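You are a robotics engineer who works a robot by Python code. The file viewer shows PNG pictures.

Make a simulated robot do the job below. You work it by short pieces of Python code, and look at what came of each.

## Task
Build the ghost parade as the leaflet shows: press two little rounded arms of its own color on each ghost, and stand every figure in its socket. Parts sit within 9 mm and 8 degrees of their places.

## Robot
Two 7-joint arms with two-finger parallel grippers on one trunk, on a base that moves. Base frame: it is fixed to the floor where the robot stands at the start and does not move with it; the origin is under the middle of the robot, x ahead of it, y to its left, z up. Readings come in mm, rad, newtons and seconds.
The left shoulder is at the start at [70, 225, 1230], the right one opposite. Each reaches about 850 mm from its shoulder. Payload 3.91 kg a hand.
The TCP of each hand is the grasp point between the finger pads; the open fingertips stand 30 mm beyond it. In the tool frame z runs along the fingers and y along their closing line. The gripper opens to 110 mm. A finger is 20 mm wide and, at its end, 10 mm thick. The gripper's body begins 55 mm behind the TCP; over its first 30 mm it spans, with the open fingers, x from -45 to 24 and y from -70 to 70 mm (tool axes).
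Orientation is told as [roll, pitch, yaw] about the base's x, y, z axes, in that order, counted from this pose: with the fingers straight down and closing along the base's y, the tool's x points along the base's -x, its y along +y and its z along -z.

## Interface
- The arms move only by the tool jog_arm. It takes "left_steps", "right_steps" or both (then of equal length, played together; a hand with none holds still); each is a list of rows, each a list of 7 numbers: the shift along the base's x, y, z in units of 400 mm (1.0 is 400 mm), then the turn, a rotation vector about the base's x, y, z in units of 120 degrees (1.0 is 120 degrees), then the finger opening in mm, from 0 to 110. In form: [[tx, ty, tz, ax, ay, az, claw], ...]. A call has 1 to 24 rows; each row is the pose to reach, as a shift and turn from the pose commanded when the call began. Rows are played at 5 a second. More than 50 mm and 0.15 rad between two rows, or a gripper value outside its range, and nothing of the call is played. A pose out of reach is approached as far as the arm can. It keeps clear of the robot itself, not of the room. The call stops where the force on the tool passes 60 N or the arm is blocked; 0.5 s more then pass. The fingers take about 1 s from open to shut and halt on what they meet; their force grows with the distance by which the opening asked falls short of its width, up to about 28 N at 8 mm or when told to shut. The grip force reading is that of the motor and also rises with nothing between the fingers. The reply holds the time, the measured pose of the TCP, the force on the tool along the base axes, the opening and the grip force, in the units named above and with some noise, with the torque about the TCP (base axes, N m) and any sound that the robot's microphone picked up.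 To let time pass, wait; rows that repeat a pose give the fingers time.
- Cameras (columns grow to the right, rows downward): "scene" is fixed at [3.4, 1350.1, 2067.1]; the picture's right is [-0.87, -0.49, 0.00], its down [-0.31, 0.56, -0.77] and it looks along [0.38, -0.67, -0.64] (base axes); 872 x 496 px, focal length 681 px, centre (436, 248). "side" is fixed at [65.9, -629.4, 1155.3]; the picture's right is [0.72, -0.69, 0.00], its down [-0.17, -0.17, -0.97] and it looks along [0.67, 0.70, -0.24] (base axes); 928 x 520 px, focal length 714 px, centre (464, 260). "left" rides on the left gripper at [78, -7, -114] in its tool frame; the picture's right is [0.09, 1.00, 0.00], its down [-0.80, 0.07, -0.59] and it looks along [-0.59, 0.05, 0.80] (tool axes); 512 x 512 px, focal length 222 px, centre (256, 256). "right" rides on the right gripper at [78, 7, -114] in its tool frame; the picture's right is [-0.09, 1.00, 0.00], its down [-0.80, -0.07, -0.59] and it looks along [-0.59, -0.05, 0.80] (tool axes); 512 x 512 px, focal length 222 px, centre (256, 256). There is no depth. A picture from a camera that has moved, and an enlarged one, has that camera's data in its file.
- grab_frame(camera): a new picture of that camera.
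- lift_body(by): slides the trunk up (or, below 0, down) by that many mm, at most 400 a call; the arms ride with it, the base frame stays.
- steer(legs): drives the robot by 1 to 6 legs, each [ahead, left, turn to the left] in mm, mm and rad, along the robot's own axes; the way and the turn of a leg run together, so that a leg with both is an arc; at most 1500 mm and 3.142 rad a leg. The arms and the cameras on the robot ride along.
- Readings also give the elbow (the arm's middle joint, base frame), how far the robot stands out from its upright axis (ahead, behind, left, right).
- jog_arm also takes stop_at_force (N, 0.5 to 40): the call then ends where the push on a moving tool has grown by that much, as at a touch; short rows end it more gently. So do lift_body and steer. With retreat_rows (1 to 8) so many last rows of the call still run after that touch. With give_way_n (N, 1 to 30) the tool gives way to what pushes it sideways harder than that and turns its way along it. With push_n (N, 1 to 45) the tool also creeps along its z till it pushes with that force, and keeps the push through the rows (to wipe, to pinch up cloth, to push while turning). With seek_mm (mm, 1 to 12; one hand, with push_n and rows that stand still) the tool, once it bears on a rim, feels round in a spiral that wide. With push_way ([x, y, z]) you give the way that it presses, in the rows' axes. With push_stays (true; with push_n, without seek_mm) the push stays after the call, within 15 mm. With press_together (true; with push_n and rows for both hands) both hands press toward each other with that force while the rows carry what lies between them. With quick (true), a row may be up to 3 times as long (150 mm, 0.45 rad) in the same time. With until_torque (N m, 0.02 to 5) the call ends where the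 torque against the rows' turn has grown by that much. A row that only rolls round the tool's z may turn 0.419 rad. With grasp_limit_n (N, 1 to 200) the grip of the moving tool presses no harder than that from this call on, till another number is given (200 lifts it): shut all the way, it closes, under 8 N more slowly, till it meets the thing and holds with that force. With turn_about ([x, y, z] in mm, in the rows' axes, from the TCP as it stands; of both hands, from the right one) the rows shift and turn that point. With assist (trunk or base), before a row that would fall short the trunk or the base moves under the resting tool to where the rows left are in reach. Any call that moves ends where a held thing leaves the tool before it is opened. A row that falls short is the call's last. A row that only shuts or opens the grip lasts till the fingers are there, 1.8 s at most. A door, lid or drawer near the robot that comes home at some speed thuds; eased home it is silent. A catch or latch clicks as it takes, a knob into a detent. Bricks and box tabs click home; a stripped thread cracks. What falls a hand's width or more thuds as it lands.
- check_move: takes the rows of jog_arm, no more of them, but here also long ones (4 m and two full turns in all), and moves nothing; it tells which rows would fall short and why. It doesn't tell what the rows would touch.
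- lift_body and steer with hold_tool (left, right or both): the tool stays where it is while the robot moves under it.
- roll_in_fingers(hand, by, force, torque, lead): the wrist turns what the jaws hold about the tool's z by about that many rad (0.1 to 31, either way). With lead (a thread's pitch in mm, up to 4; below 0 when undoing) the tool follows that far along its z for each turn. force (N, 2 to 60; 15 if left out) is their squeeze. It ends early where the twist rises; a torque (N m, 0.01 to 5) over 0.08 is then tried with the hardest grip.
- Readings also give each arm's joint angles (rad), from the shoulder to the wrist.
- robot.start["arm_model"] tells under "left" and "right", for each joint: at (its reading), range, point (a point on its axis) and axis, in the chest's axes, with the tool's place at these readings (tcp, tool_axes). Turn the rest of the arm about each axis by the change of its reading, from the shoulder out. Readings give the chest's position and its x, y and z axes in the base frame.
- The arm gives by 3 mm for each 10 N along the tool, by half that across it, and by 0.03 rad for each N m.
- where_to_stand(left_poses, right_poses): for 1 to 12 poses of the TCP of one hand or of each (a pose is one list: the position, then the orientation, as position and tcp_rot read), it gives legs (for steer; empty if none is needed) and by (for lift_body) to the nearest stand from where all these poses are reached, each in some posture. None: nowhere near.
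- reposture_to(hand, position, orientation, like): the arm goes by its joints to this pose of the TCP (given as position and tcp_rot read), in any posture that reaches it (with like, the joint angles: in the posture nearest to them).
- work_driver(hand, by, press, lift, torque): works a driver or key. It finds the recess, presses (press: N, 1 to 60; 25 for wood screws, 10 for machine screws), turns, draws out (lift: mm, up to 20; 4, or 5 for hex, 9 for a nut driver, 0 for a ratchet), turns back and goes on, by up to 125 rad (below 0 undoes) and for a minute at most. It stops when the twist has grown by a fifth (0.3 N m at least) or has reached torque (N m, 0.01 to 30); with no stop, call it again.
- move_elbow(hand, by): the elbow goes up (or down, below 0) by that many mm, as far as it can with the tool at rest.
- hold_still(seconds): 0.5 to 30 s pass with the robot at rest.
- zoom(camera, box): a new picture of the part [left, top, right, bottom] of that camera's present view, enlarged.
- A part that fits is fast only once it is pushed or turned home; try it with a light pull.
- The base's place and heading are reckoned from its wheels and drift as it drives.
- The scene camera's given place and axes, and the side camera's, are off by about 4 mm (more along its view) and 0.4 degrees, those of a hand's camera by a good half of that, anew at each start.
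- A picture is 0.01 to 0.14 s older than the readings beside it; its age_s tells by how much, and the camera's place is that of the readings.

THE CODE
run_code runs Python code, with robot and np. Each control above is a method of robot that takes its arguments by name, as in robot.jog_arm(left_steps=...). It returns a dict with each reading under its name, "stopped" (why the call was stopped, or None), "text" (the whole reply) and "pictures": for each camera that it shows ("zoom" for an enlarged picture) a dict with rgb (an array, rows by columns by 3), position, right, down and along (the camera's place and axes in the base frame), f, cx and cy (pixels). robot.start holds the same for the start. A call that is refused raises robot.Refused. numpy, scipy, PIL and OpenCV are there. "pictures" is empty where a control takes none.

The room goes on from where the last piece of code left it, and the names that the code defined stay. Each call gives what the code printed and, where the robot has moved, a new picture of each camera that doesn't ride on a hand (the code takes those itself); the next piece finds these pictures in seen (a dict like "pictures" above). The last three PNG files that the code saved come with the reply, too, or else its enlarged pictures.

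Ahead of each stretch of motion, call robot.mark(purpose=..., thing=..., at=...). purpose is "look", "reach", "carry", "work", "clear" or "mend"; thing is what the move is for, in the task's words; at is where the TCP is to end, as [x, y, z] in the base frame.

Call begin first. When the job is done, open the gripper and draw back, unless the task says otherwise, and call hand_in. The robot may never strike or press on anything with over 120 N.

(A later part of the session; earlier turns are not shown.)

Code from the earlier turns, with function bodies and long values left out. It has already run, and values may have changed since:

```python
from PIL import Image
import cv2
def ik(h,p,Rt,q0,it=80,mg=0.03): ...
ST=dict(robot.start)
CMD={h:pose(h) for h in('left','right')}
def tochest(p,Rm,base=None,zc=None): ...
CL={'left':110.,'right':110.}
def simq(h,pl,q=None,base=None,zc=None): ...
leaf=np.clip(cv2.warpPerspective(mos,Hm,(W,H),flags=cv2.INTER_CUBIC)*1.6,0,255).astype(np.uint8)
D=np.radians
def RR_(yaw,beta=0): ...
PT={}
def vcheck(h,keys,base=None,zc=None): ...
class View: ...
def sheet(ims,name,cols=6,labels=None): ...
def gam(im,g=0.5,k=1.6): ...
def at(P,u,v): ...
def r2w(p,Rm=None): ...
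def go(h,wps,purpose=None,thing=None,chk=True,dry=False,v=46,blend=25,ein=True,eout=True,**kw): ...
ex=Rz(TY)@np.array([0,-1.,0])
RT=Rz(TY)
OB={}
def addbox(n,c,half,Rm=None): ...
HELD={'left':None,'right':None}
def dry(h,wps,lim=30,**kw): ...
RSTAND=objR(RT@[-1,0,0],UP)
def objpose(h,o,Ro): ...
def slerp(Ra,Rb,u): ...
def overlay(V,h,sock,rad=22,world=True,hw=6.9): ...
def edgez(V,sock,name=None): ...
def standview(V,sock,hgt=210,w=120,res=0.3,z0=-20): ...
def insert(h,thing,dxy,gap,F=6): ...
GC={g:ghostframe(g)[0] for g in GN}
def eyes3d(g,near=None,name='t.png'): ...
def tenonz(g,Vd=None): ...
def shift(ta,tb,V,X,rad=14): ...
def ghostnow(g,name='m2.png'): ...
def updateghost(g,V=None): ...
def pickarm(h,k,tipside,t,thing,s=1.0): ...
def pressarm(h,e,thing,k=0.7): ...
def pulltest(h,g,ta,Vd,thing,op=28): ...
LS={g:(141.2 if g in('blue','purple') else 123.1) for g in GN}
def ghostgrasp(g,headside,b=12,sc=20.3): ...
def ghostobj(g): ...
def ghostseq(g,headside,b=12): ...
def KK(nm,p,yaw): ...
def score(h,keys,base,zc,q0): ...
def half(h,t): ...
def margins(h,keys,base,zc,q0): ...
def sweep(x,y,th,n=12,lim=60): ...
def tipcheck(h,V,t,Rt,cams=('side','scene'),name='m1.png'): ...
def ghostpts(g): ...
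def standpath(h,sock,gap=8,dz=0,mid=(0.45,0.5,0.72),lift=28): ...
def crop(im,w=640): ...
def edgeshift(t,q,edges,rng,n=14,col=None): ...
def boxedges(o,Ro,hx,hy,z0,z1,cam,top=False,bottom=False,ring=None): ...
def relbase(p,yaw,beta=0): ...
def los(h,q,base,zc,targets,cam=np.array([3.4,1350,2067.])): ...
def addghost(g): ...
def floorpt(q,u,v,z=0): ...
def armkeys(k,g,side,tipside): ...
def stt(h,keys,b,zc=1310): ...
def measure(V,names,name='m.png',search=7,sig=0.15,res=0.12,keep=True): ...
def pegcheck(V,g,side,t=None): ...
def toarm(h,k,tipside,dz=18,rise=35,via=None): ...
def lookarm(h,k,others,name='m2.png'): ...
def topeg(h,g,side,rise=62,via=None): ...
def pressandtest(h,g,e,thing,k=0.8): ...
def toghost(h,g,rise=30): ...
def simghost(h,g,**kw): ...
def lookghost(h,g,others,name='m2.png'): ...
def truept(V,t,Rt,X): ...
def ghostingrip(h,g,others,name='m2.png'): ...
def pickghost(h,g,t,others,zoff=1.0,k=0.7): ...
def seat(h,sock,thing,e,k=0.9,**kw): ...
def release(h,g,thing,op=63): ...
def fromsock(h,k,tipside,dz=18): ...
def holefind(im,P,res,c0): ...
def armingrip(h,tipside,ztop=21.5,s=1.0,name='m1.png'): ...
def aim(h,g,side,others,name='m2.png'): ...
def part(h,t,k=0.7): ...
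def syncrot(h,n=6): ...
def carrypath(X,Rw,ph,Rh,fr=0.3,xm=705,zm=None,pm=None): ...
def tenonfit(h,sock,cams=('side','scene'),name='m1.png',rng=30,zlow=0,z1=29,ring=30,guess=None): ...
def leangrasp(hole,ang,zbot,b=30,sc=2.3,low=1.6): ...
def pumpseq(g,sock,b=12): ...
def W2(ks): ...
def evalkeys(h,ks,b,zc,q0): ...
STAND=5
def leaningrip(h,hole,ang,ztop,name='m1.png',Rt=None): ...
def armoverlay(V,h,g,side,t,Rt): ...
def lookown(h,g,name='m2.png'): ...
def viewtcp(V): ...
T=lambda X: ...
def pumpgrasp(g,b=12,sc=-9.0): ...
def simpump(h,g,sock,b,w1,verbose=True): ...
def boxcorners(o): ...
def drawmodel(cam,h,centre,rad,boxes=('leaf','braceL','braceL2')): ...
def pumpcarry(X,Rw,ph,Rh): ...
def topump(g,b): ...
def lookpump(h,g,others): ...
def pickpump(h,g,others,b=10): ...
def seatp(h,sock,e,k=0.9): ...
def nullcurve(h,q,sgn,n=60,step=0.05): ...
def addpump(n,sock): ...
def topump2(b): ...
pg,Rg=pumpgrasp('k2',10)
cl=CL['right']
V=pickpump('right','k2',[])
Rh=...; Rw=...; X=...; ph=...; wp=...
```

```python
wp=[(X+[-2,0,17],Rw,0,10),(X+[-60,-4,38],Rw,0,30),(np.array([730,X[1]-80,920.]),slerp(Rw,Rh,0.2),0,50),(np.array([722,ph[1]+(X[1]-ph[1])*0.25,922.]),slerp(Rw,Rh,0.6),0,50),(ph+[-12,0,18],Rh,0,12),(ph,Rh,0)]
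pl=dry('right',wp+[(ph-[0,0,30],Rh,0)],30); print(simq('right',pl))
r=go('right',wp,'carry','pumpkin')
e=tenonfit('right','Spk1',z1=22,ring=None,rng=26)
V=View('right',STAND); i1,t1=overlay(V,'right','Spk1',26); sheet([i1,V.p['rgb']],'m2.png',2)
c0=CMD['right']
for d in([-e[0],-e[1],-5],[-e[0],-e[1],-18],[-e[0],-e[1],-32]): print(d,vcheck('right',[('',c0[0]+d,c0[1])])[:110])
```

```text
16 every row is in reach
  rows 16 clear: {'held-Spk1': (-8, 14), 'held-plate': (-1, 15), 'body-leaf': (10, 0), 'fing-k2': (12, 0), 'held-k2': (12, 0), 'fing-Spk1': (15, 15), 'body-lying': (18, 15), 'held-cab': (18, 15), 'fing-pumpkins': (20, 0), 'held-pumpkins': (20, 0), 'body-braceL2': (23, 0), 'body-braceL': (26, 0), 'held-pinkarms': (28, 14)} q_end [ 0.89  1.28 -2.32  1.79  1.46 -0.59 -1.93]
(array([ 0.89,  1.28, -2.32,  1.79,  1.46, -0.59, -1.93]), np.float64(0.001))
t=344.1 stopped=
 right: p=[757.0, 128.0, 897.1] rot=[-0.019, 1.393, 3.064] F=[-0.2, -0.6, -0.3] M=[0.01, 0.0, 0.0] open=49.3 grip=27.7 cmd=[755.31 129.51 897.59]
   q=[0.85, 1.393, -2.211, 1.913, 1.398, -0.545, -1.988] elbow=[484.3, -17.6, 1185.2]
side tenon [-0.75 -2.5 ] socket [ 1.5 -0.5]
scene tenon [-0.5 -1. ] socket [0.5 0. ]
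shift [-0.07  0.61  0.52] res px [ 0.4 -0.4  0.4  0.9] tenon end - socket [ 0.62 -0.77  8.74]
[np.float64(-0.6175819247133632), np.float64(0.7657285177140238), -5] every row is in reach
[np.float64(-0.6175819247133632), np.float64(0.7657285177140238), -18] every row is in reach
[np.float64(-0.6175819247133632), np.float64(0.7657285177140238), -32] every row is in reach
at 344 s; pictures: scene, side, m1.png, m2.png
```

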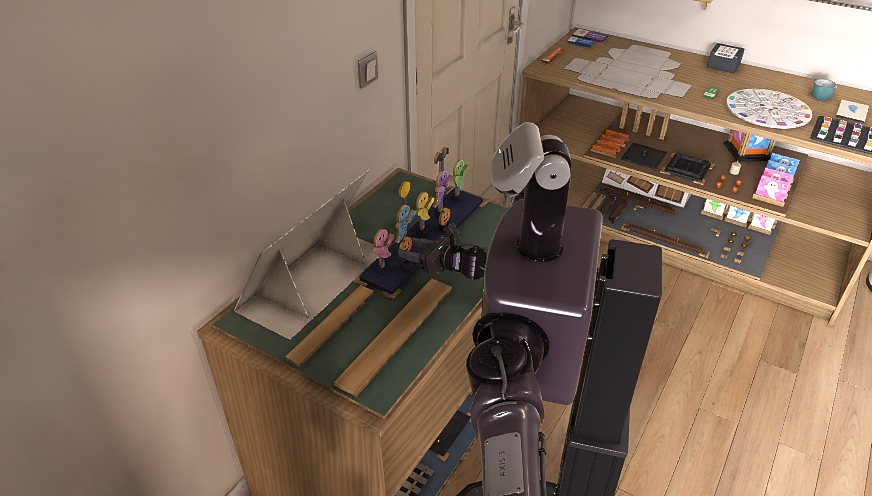

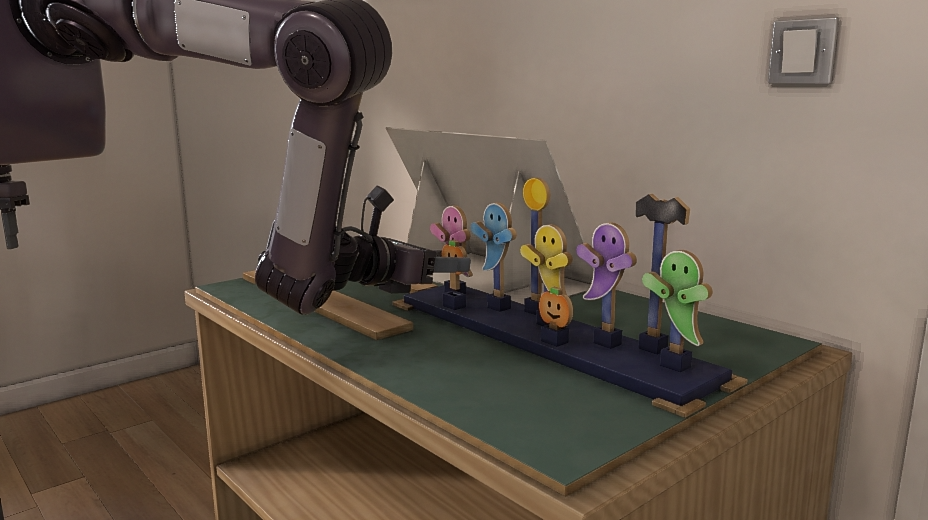

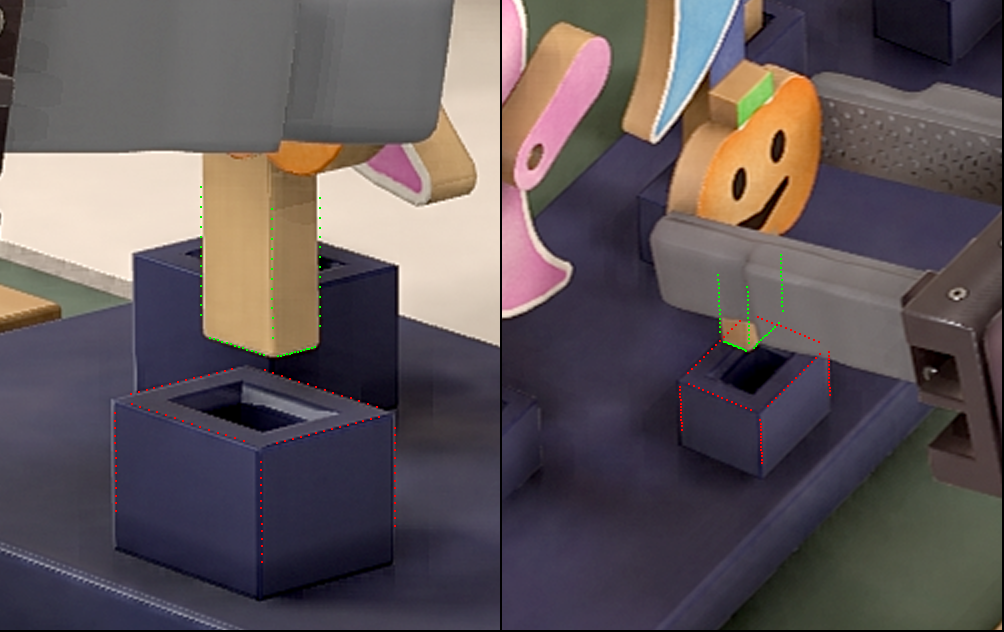

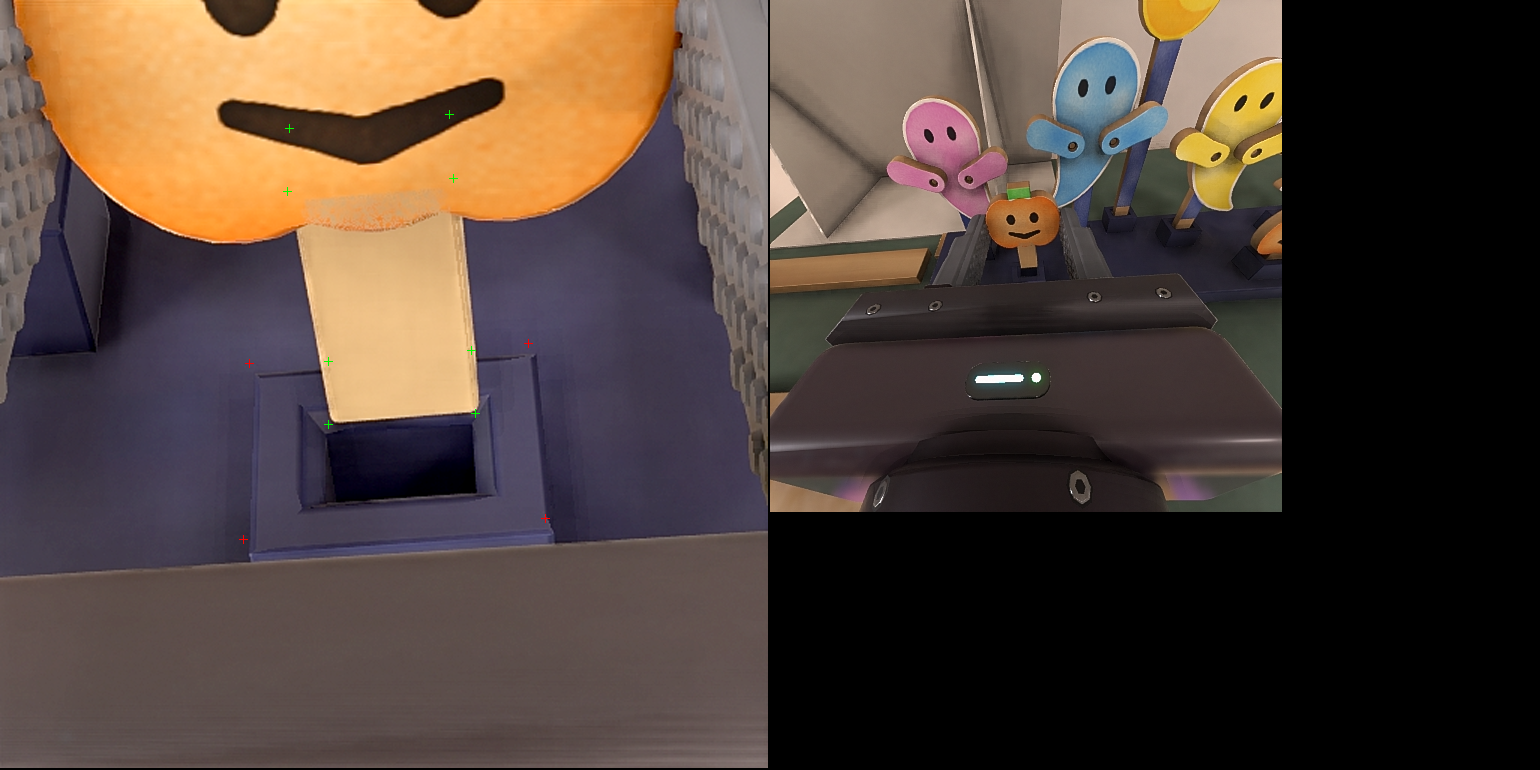

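```python
r=insert('right','pumpkin',-0.8*e[:2],e[2])
V=View('right',STAND); sheet([standview(V,'Spk1',80,90,0.2),standview(View('side',0,1),'Spk1',80,90,0.2),standview(View('scene',0,1),'Spk1',80,90,0.2)],'m2.png',3)
addpump('pump2','Spk1'); X,Rw=r2w(*CMD['right']); cl=CL['right']; CL['right']=63; h0=HELD['right']; HELD['right']=None
for end,Re in[((640,70,975),slerp(Rw,RR_(177),0.5)),((620,40,990),slerp(Rw,RR_(177),0.4)),((660,60,990),slerp(Rw,RR_(177),0.35))]:
    wp=[(X+[-26,0,26],slerp(Rw,Re,0.12),63,14),(np.array(end,float),Re,70)]; pl=dry('right',wp,40); print(simq('right',pl))
CL['right']=cl; HELD['right']=h0
```

```text
t=347.0 stopped=stopped in row 12 (right hand): the force on the tool changed by as much as was asked; the commanded pose now 
 right: p=[754.8, 130.1, 867.6] rot=[-0.039, 1.403, 3.049] F=[-0.3, 1.0, 2.8] M=[0.06, -0.04, 0.04] open=49.4 grip=27.3 cmd=[754.82 130.12 867.21]
   q=[0.578, 1.323, -1.951, 1.81, 1.398, -0.52, -1.976] elbow=[481.9, -10.8, 1156.6]
depth 21.6
7 every row is in reach
  rows 7 clear: {'fing-pump2': (9, 0), 'fing-Spk1': (31, 0), 'body-lying': (36, 0)} q_end [ 0.63  2.38 -1.5   2.45 -0.02 -0.27 -1.27]
(array([ 0.63,  2.38, -1.5 ,  2.45, -0.02, -0.27, -1.27]), np.float64(0.0008))
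7 every row is in reach
  rows 7 clear: {'fing-pump2': (8, 0), 'fing-Spk1': (29, 0), 'body-lying': (33, 0)} q_end [ 0.5   2.46 -1.69  2.44  0.41 -0.17 -1.44]
(array([ 0.5 ,  2.46, -1.69,  2.44,  0.41, -0.17, -1.44]), np.float64(0.0008))
6 every row is in reach
  rows 6 clear: {'fing-pump2': (8, 0), 'fing-Spk1': (30, 0), 'body-lying': (34, 0)} q_end [ 0.61  2.34 -1.64  2.42  0.34 -0.3  -1.45]
(array([ 0.61,  2.34, -1.64,  2.42,  0.34, -0.3 , -1.45]), np.float64(0.0008))
at 347 s; pictures: scene, side, m2.png
```

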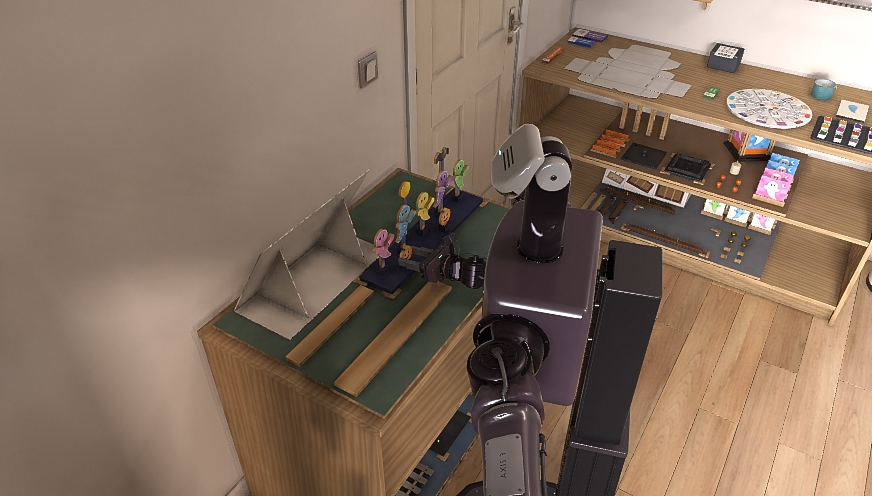

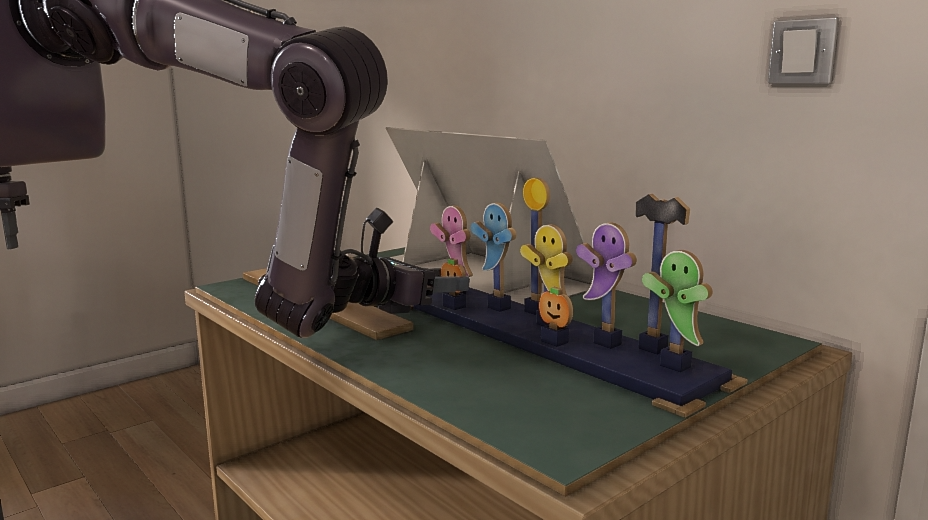

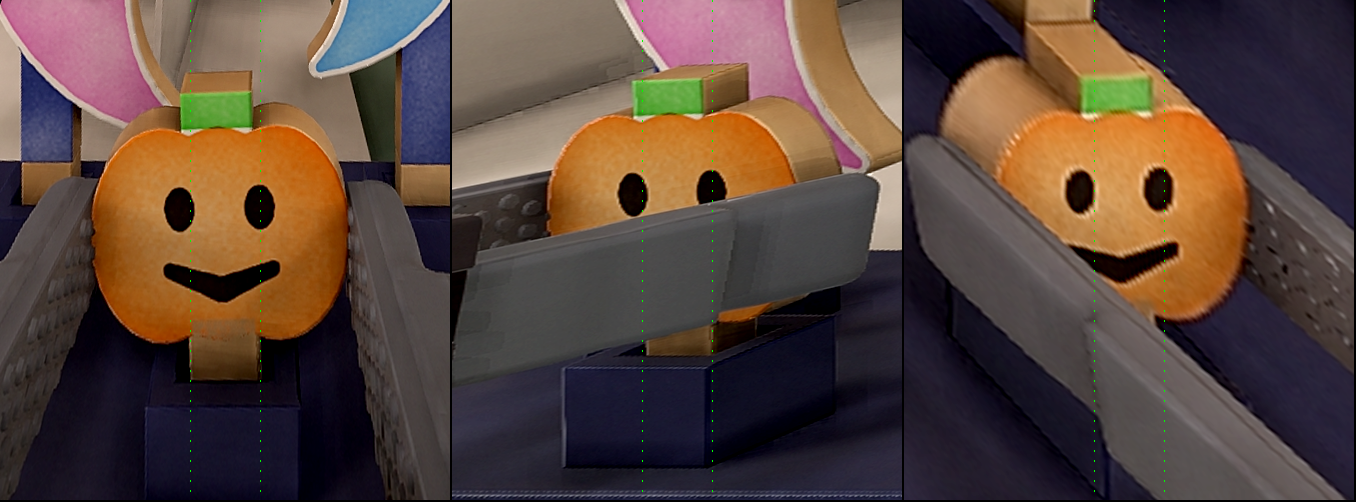

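```python
release('right',None,'pumpkin')
Re=slerp(Rw,RR_(177),0.5); wp=[(X+[-26,0,26],slerp(Rw,Re,0.12),63,14),(np.array([635,60,975.]),Re,70)]
r=go('right',wp,'clear','pumpkin')
Vd=View('side',0,1); Vs=View('scene',0,1); VR=View('right',STAND)
Image.fromarray(VR.p['rgb']).resize((900,900)).save('m1.png')
tl=Vd.tile(np.array([810,-30,930.]),150,3); Image.fromarray(gam(tl['rgb'],0.8,1.15)).resize((1856,1040),Image.LANCZOS).save('m2.png')
Image.fromarray(np.array(leaf)).resize((1680,1188),Image.LANCZOS).save('m3.png')
```

```text
t=350.7 stopped=
 right: p=[641.6, 57.8, 975.5] rot=[-0.004, 0.692, 3.078] F=[0.1, 0.3, 0.8] M=[-0.02, 0.03, 0.03] open=72.6 grip=0.1 cmd=[641.34  57.37 975.  ]
   q=[0.553, 2.412, -1.506, 2.44, 0.065, -0.225, -1.279] elbow=[317.7, 21.6, 1417.3]
at 351 s; pictures: scene, side, m1.png, m2.png, m3.png
```

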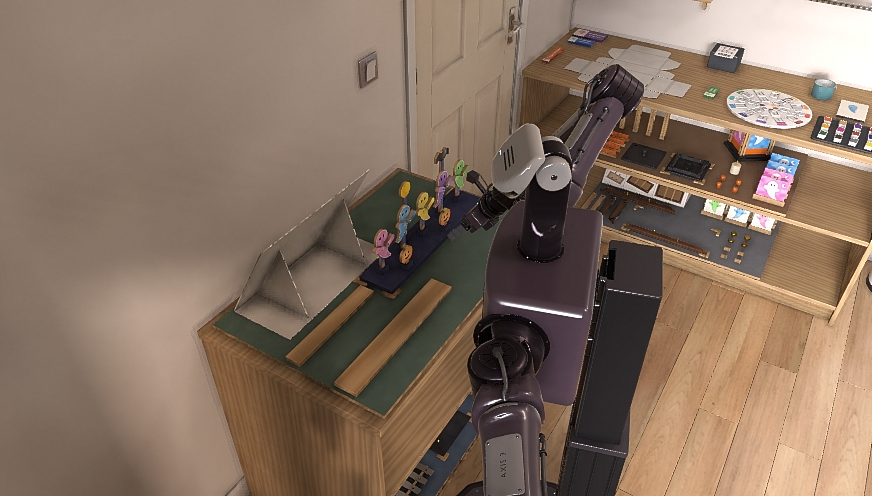

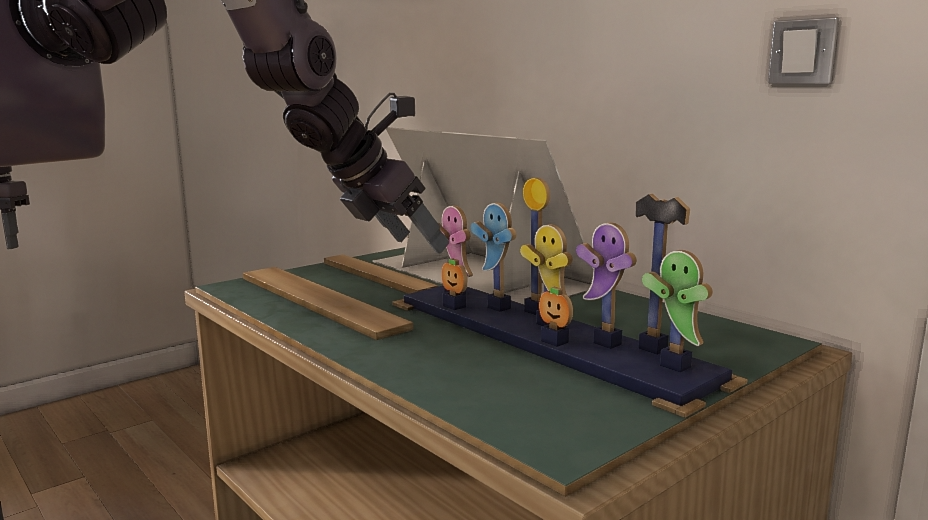

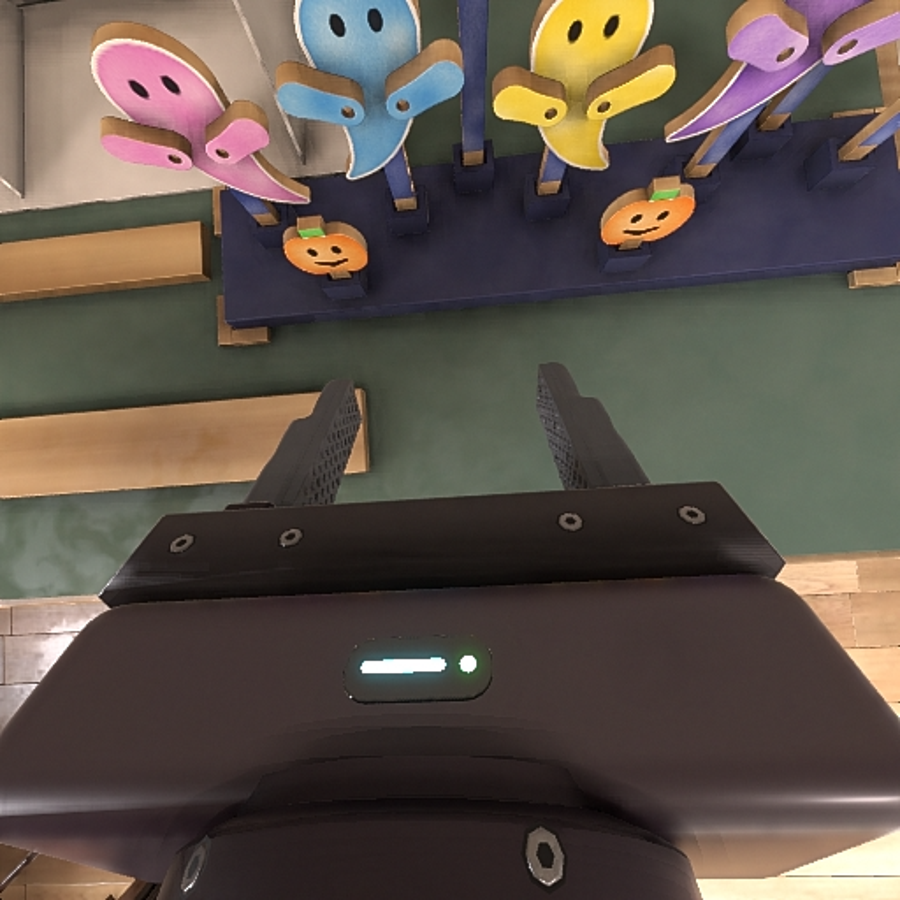

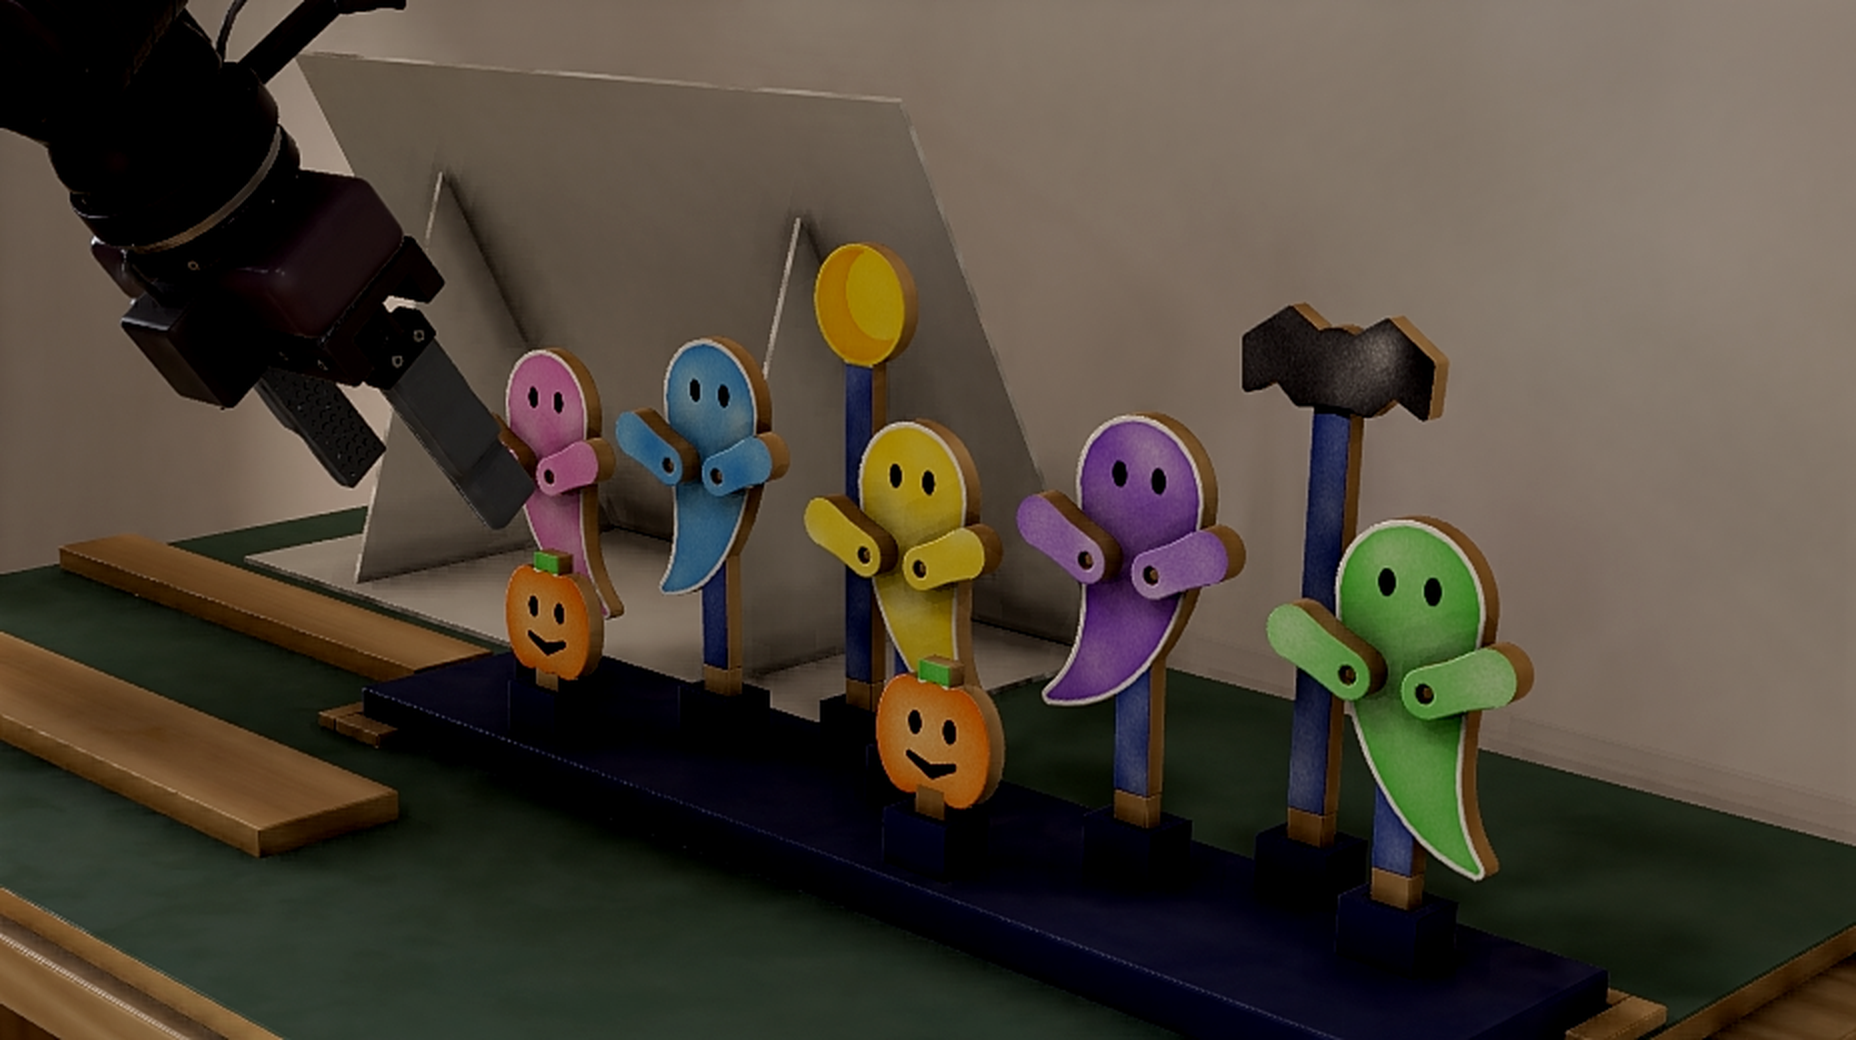

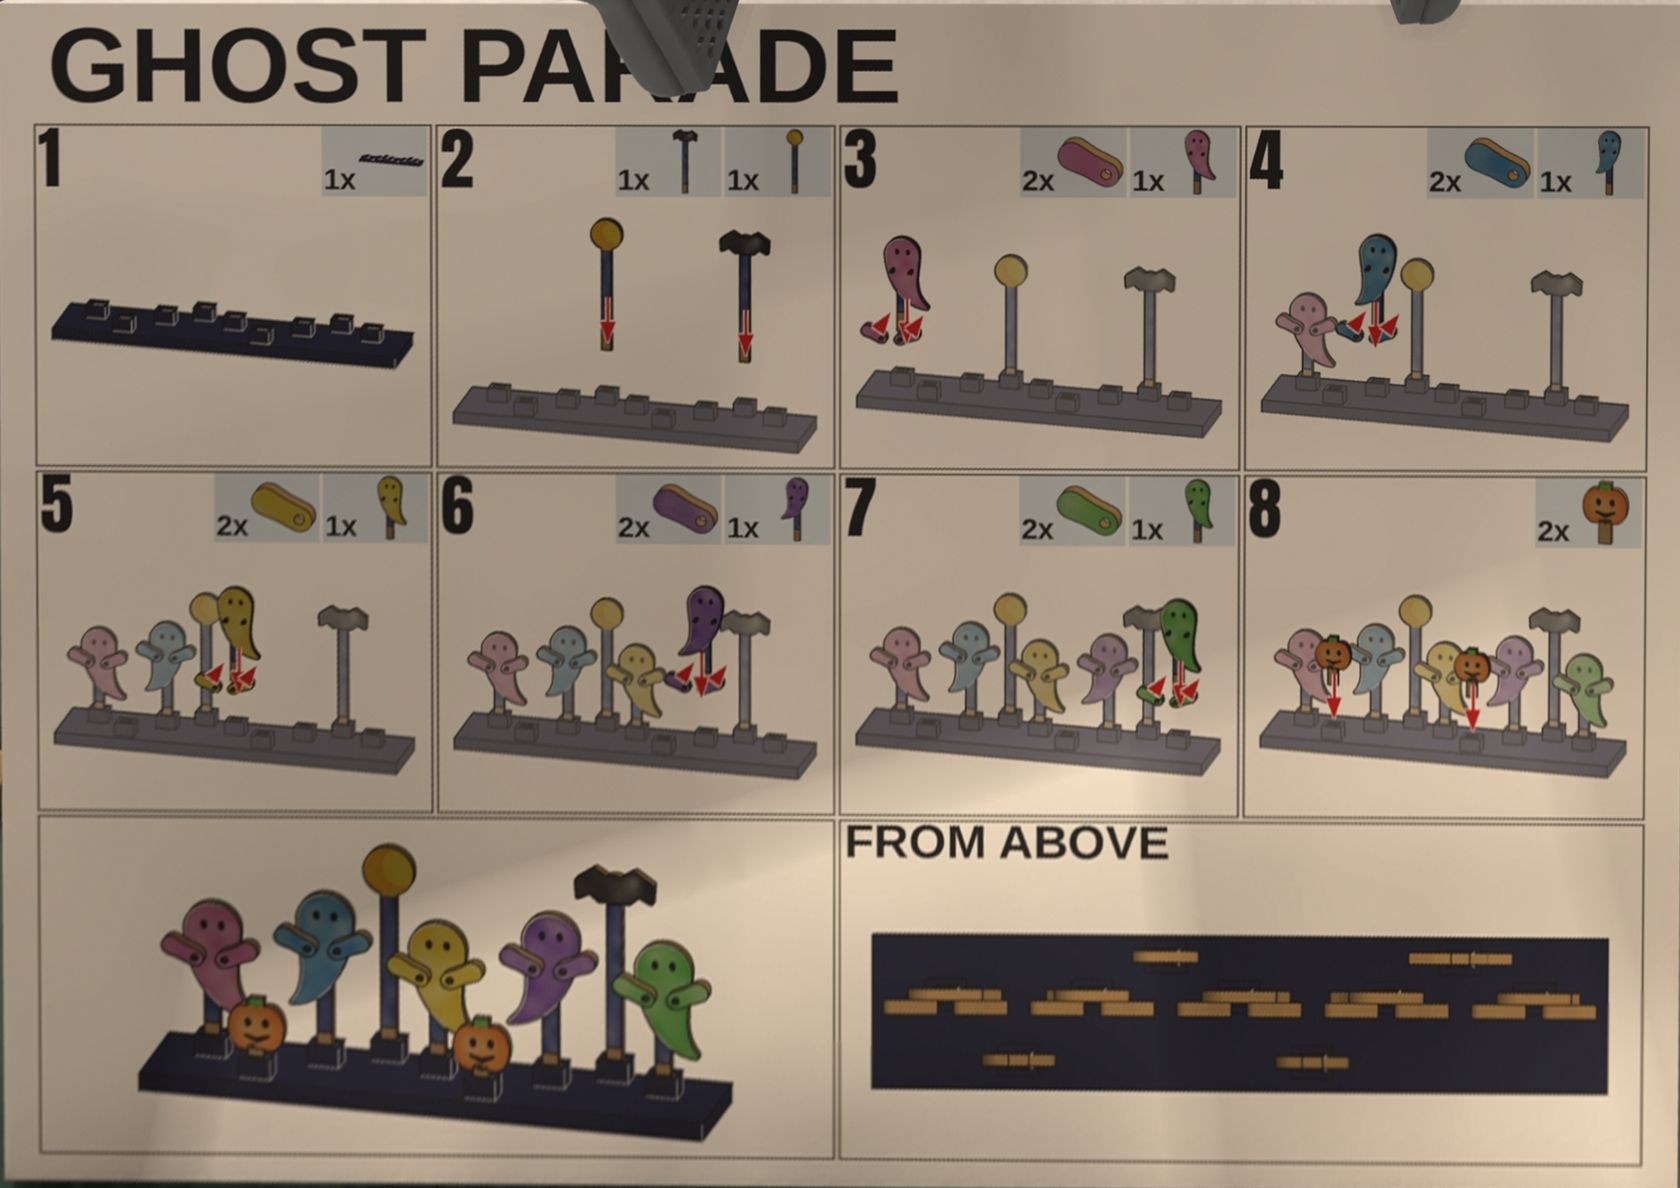

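```python
def eyefit(V,X,search=9):
    im,P=V.patch(X,22,0.12,ex,(0,0,-1),n=2); g=cv2.GaussianBlur(im.max(2),(0,0),1.5); n=g.shape[0]
    m=(g<0.42*np.percentile(g,60)).astype(np.uint8); nl,lb,st,ce=cv2.connectedComponentsWithStats(m)
    c=[ce[i] for i in range(1,nl) if 24<st[i,4]*0.0144<60 and st[i,3]>st[i,2] and np.abs(ce[i]-n/2).max()*0.12<19]
    c=sorted(c,key=lambda v:v[0]); return [at(P,v[0]+.5,v[1]+.5) for v in c]
def tri2(rays):
    A=np.zeros((3,3)); b=np.zeros(3)
    for c,X in rays:
        d=(X-c)/np.linalg.norm(X-c); M_=np.eye(3)-np.outer(d,d); A+=M_; b+=M_@c
    return np.linalg.solve(A,b)
for g,sock,Ls in[(g,'S'+g,LS[g]) for g in('pink','blue','yellow','purple','green')]+[('pumpkin L','Spk1',51),('pumpkin R','Spk2',51)]:
    X0_=PT[sock]+RT@[-4,0,Ls-20]; R_=[]
    for V in(Vd,Vs):
        e2=eyefit(V,X0_+RT@[-3 if Ls>60 else 0,0,0])
        if len(e2)==2: R_.append((V.cal()['position'],(e2[0]+e2[1])/2))
    if len(R_)==2:
        d=RT.T@(tri2(R_)-X0_); print(g,'eyes off (fwd-,left+,up)',d.round(1),'dist',np.linalg.norm(d).round(1),'lean deg',np.degrees(np.hypot(*d[:2])/Ls).round(1))
    else: print(g,'views',len(R_))
print({s:edgez(Vd,s) for s in('Sblue','Smoon','Spurple','Sbat','Sgreen')})
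sheet([standview(V,s,230,90,0.35) for s in('Smoon','Sbat') for V in(Vd,Vs)],'m1.png',4)
ims=[]
for g in('pink','blue','yellow','purple','green'):
    V=VR if g=='pink' else Vd; X0_=PT['S'+g]+RT@[-17,0,LS[g]-20-29.2]; im,P=V.patch(X0_+[0,0,5],55,0.3,ex,(0,0,-1),n=2); im=gam(im,0.7,1.3).copy(); n=im.shape[0]
    for s in(-1,1):
        a_=np.array([n/2+s*13.5/0.3,n/2+5/0.3]); b_=a_+np.array([s*np.sin(D(65)),-np.cos(D(65))])*32/0.3; cv2.line(im,tuple(a_.astype(int).tolist()),tuple(b_.astype(int).tolist()),(255,0,0),1)
    ims.append(im)
sheet(ims,'m2.png',5)
```

```text
pink eyes off (fwd-,left+,up) [-0.8  0.1  0. ] dist 0.8 lean deg 0.4
blue eyes off (fwd-,left+,up) [-5.6 -0.1 -0.2] dist 5.6 lean deg 2.3
yellow eyes off (fwd-,left+,up) [-1.8  0.   0.1] dist 1.8 lean deg 0.8
purple eyes off (fwd-,left+,up) [-4.5 -0.1 -0.2] dist 4.5 lean deg 1.8
green eyes off (fwd-,left+,up) [-2.2 -0.   0. ] dist 2.2 lean deg 1.0
pumpkin L eyes off (fwd-,left+,up) [ 0.7 -0.2  0.1] dist 0.7 lean deg 0.8
pumpkin R eyes off (fwd-,left+,up) [ 0.3 -0.4  0.1] dist 0.5 lean deg 0.5
{'Sblue': 9.55, 'Smoon': 9.65, 'Spurple': 9.45, 'Sbat': 9.85, 'Sgreen': 9.65}
at 351 s; pictures: m1.png, m2.png
```

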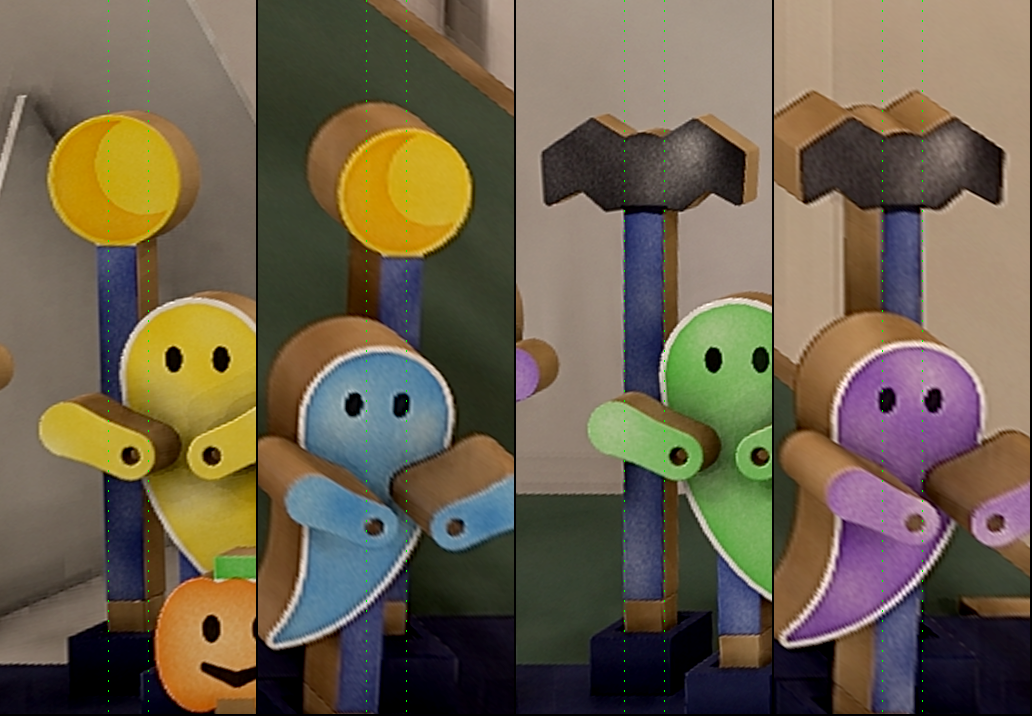

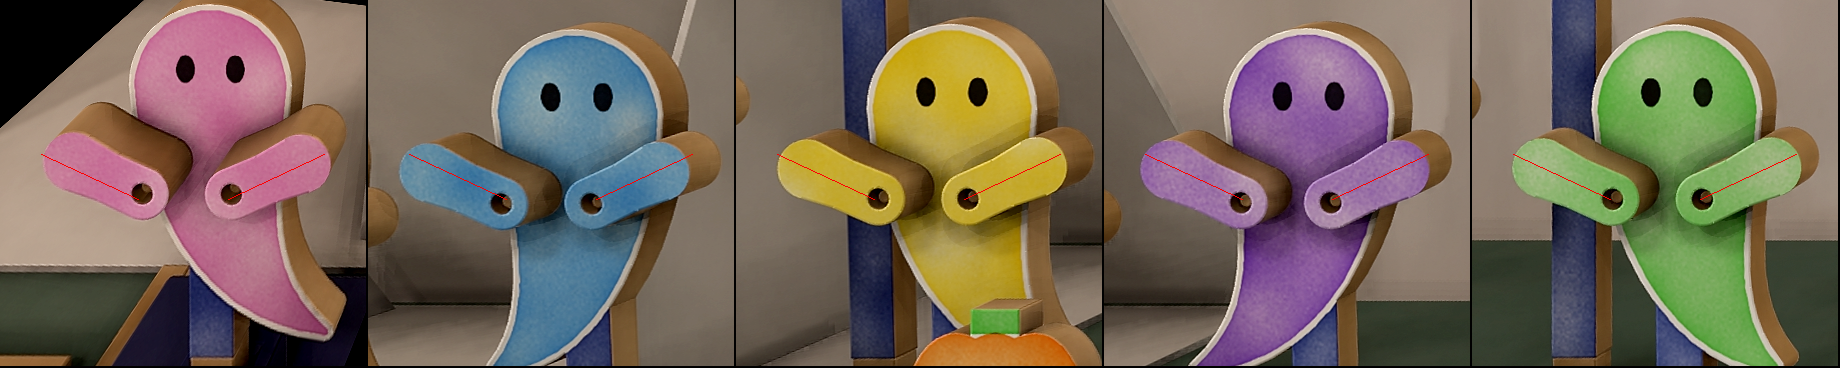

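Request:
hand_in()

```text
Handed in.
```

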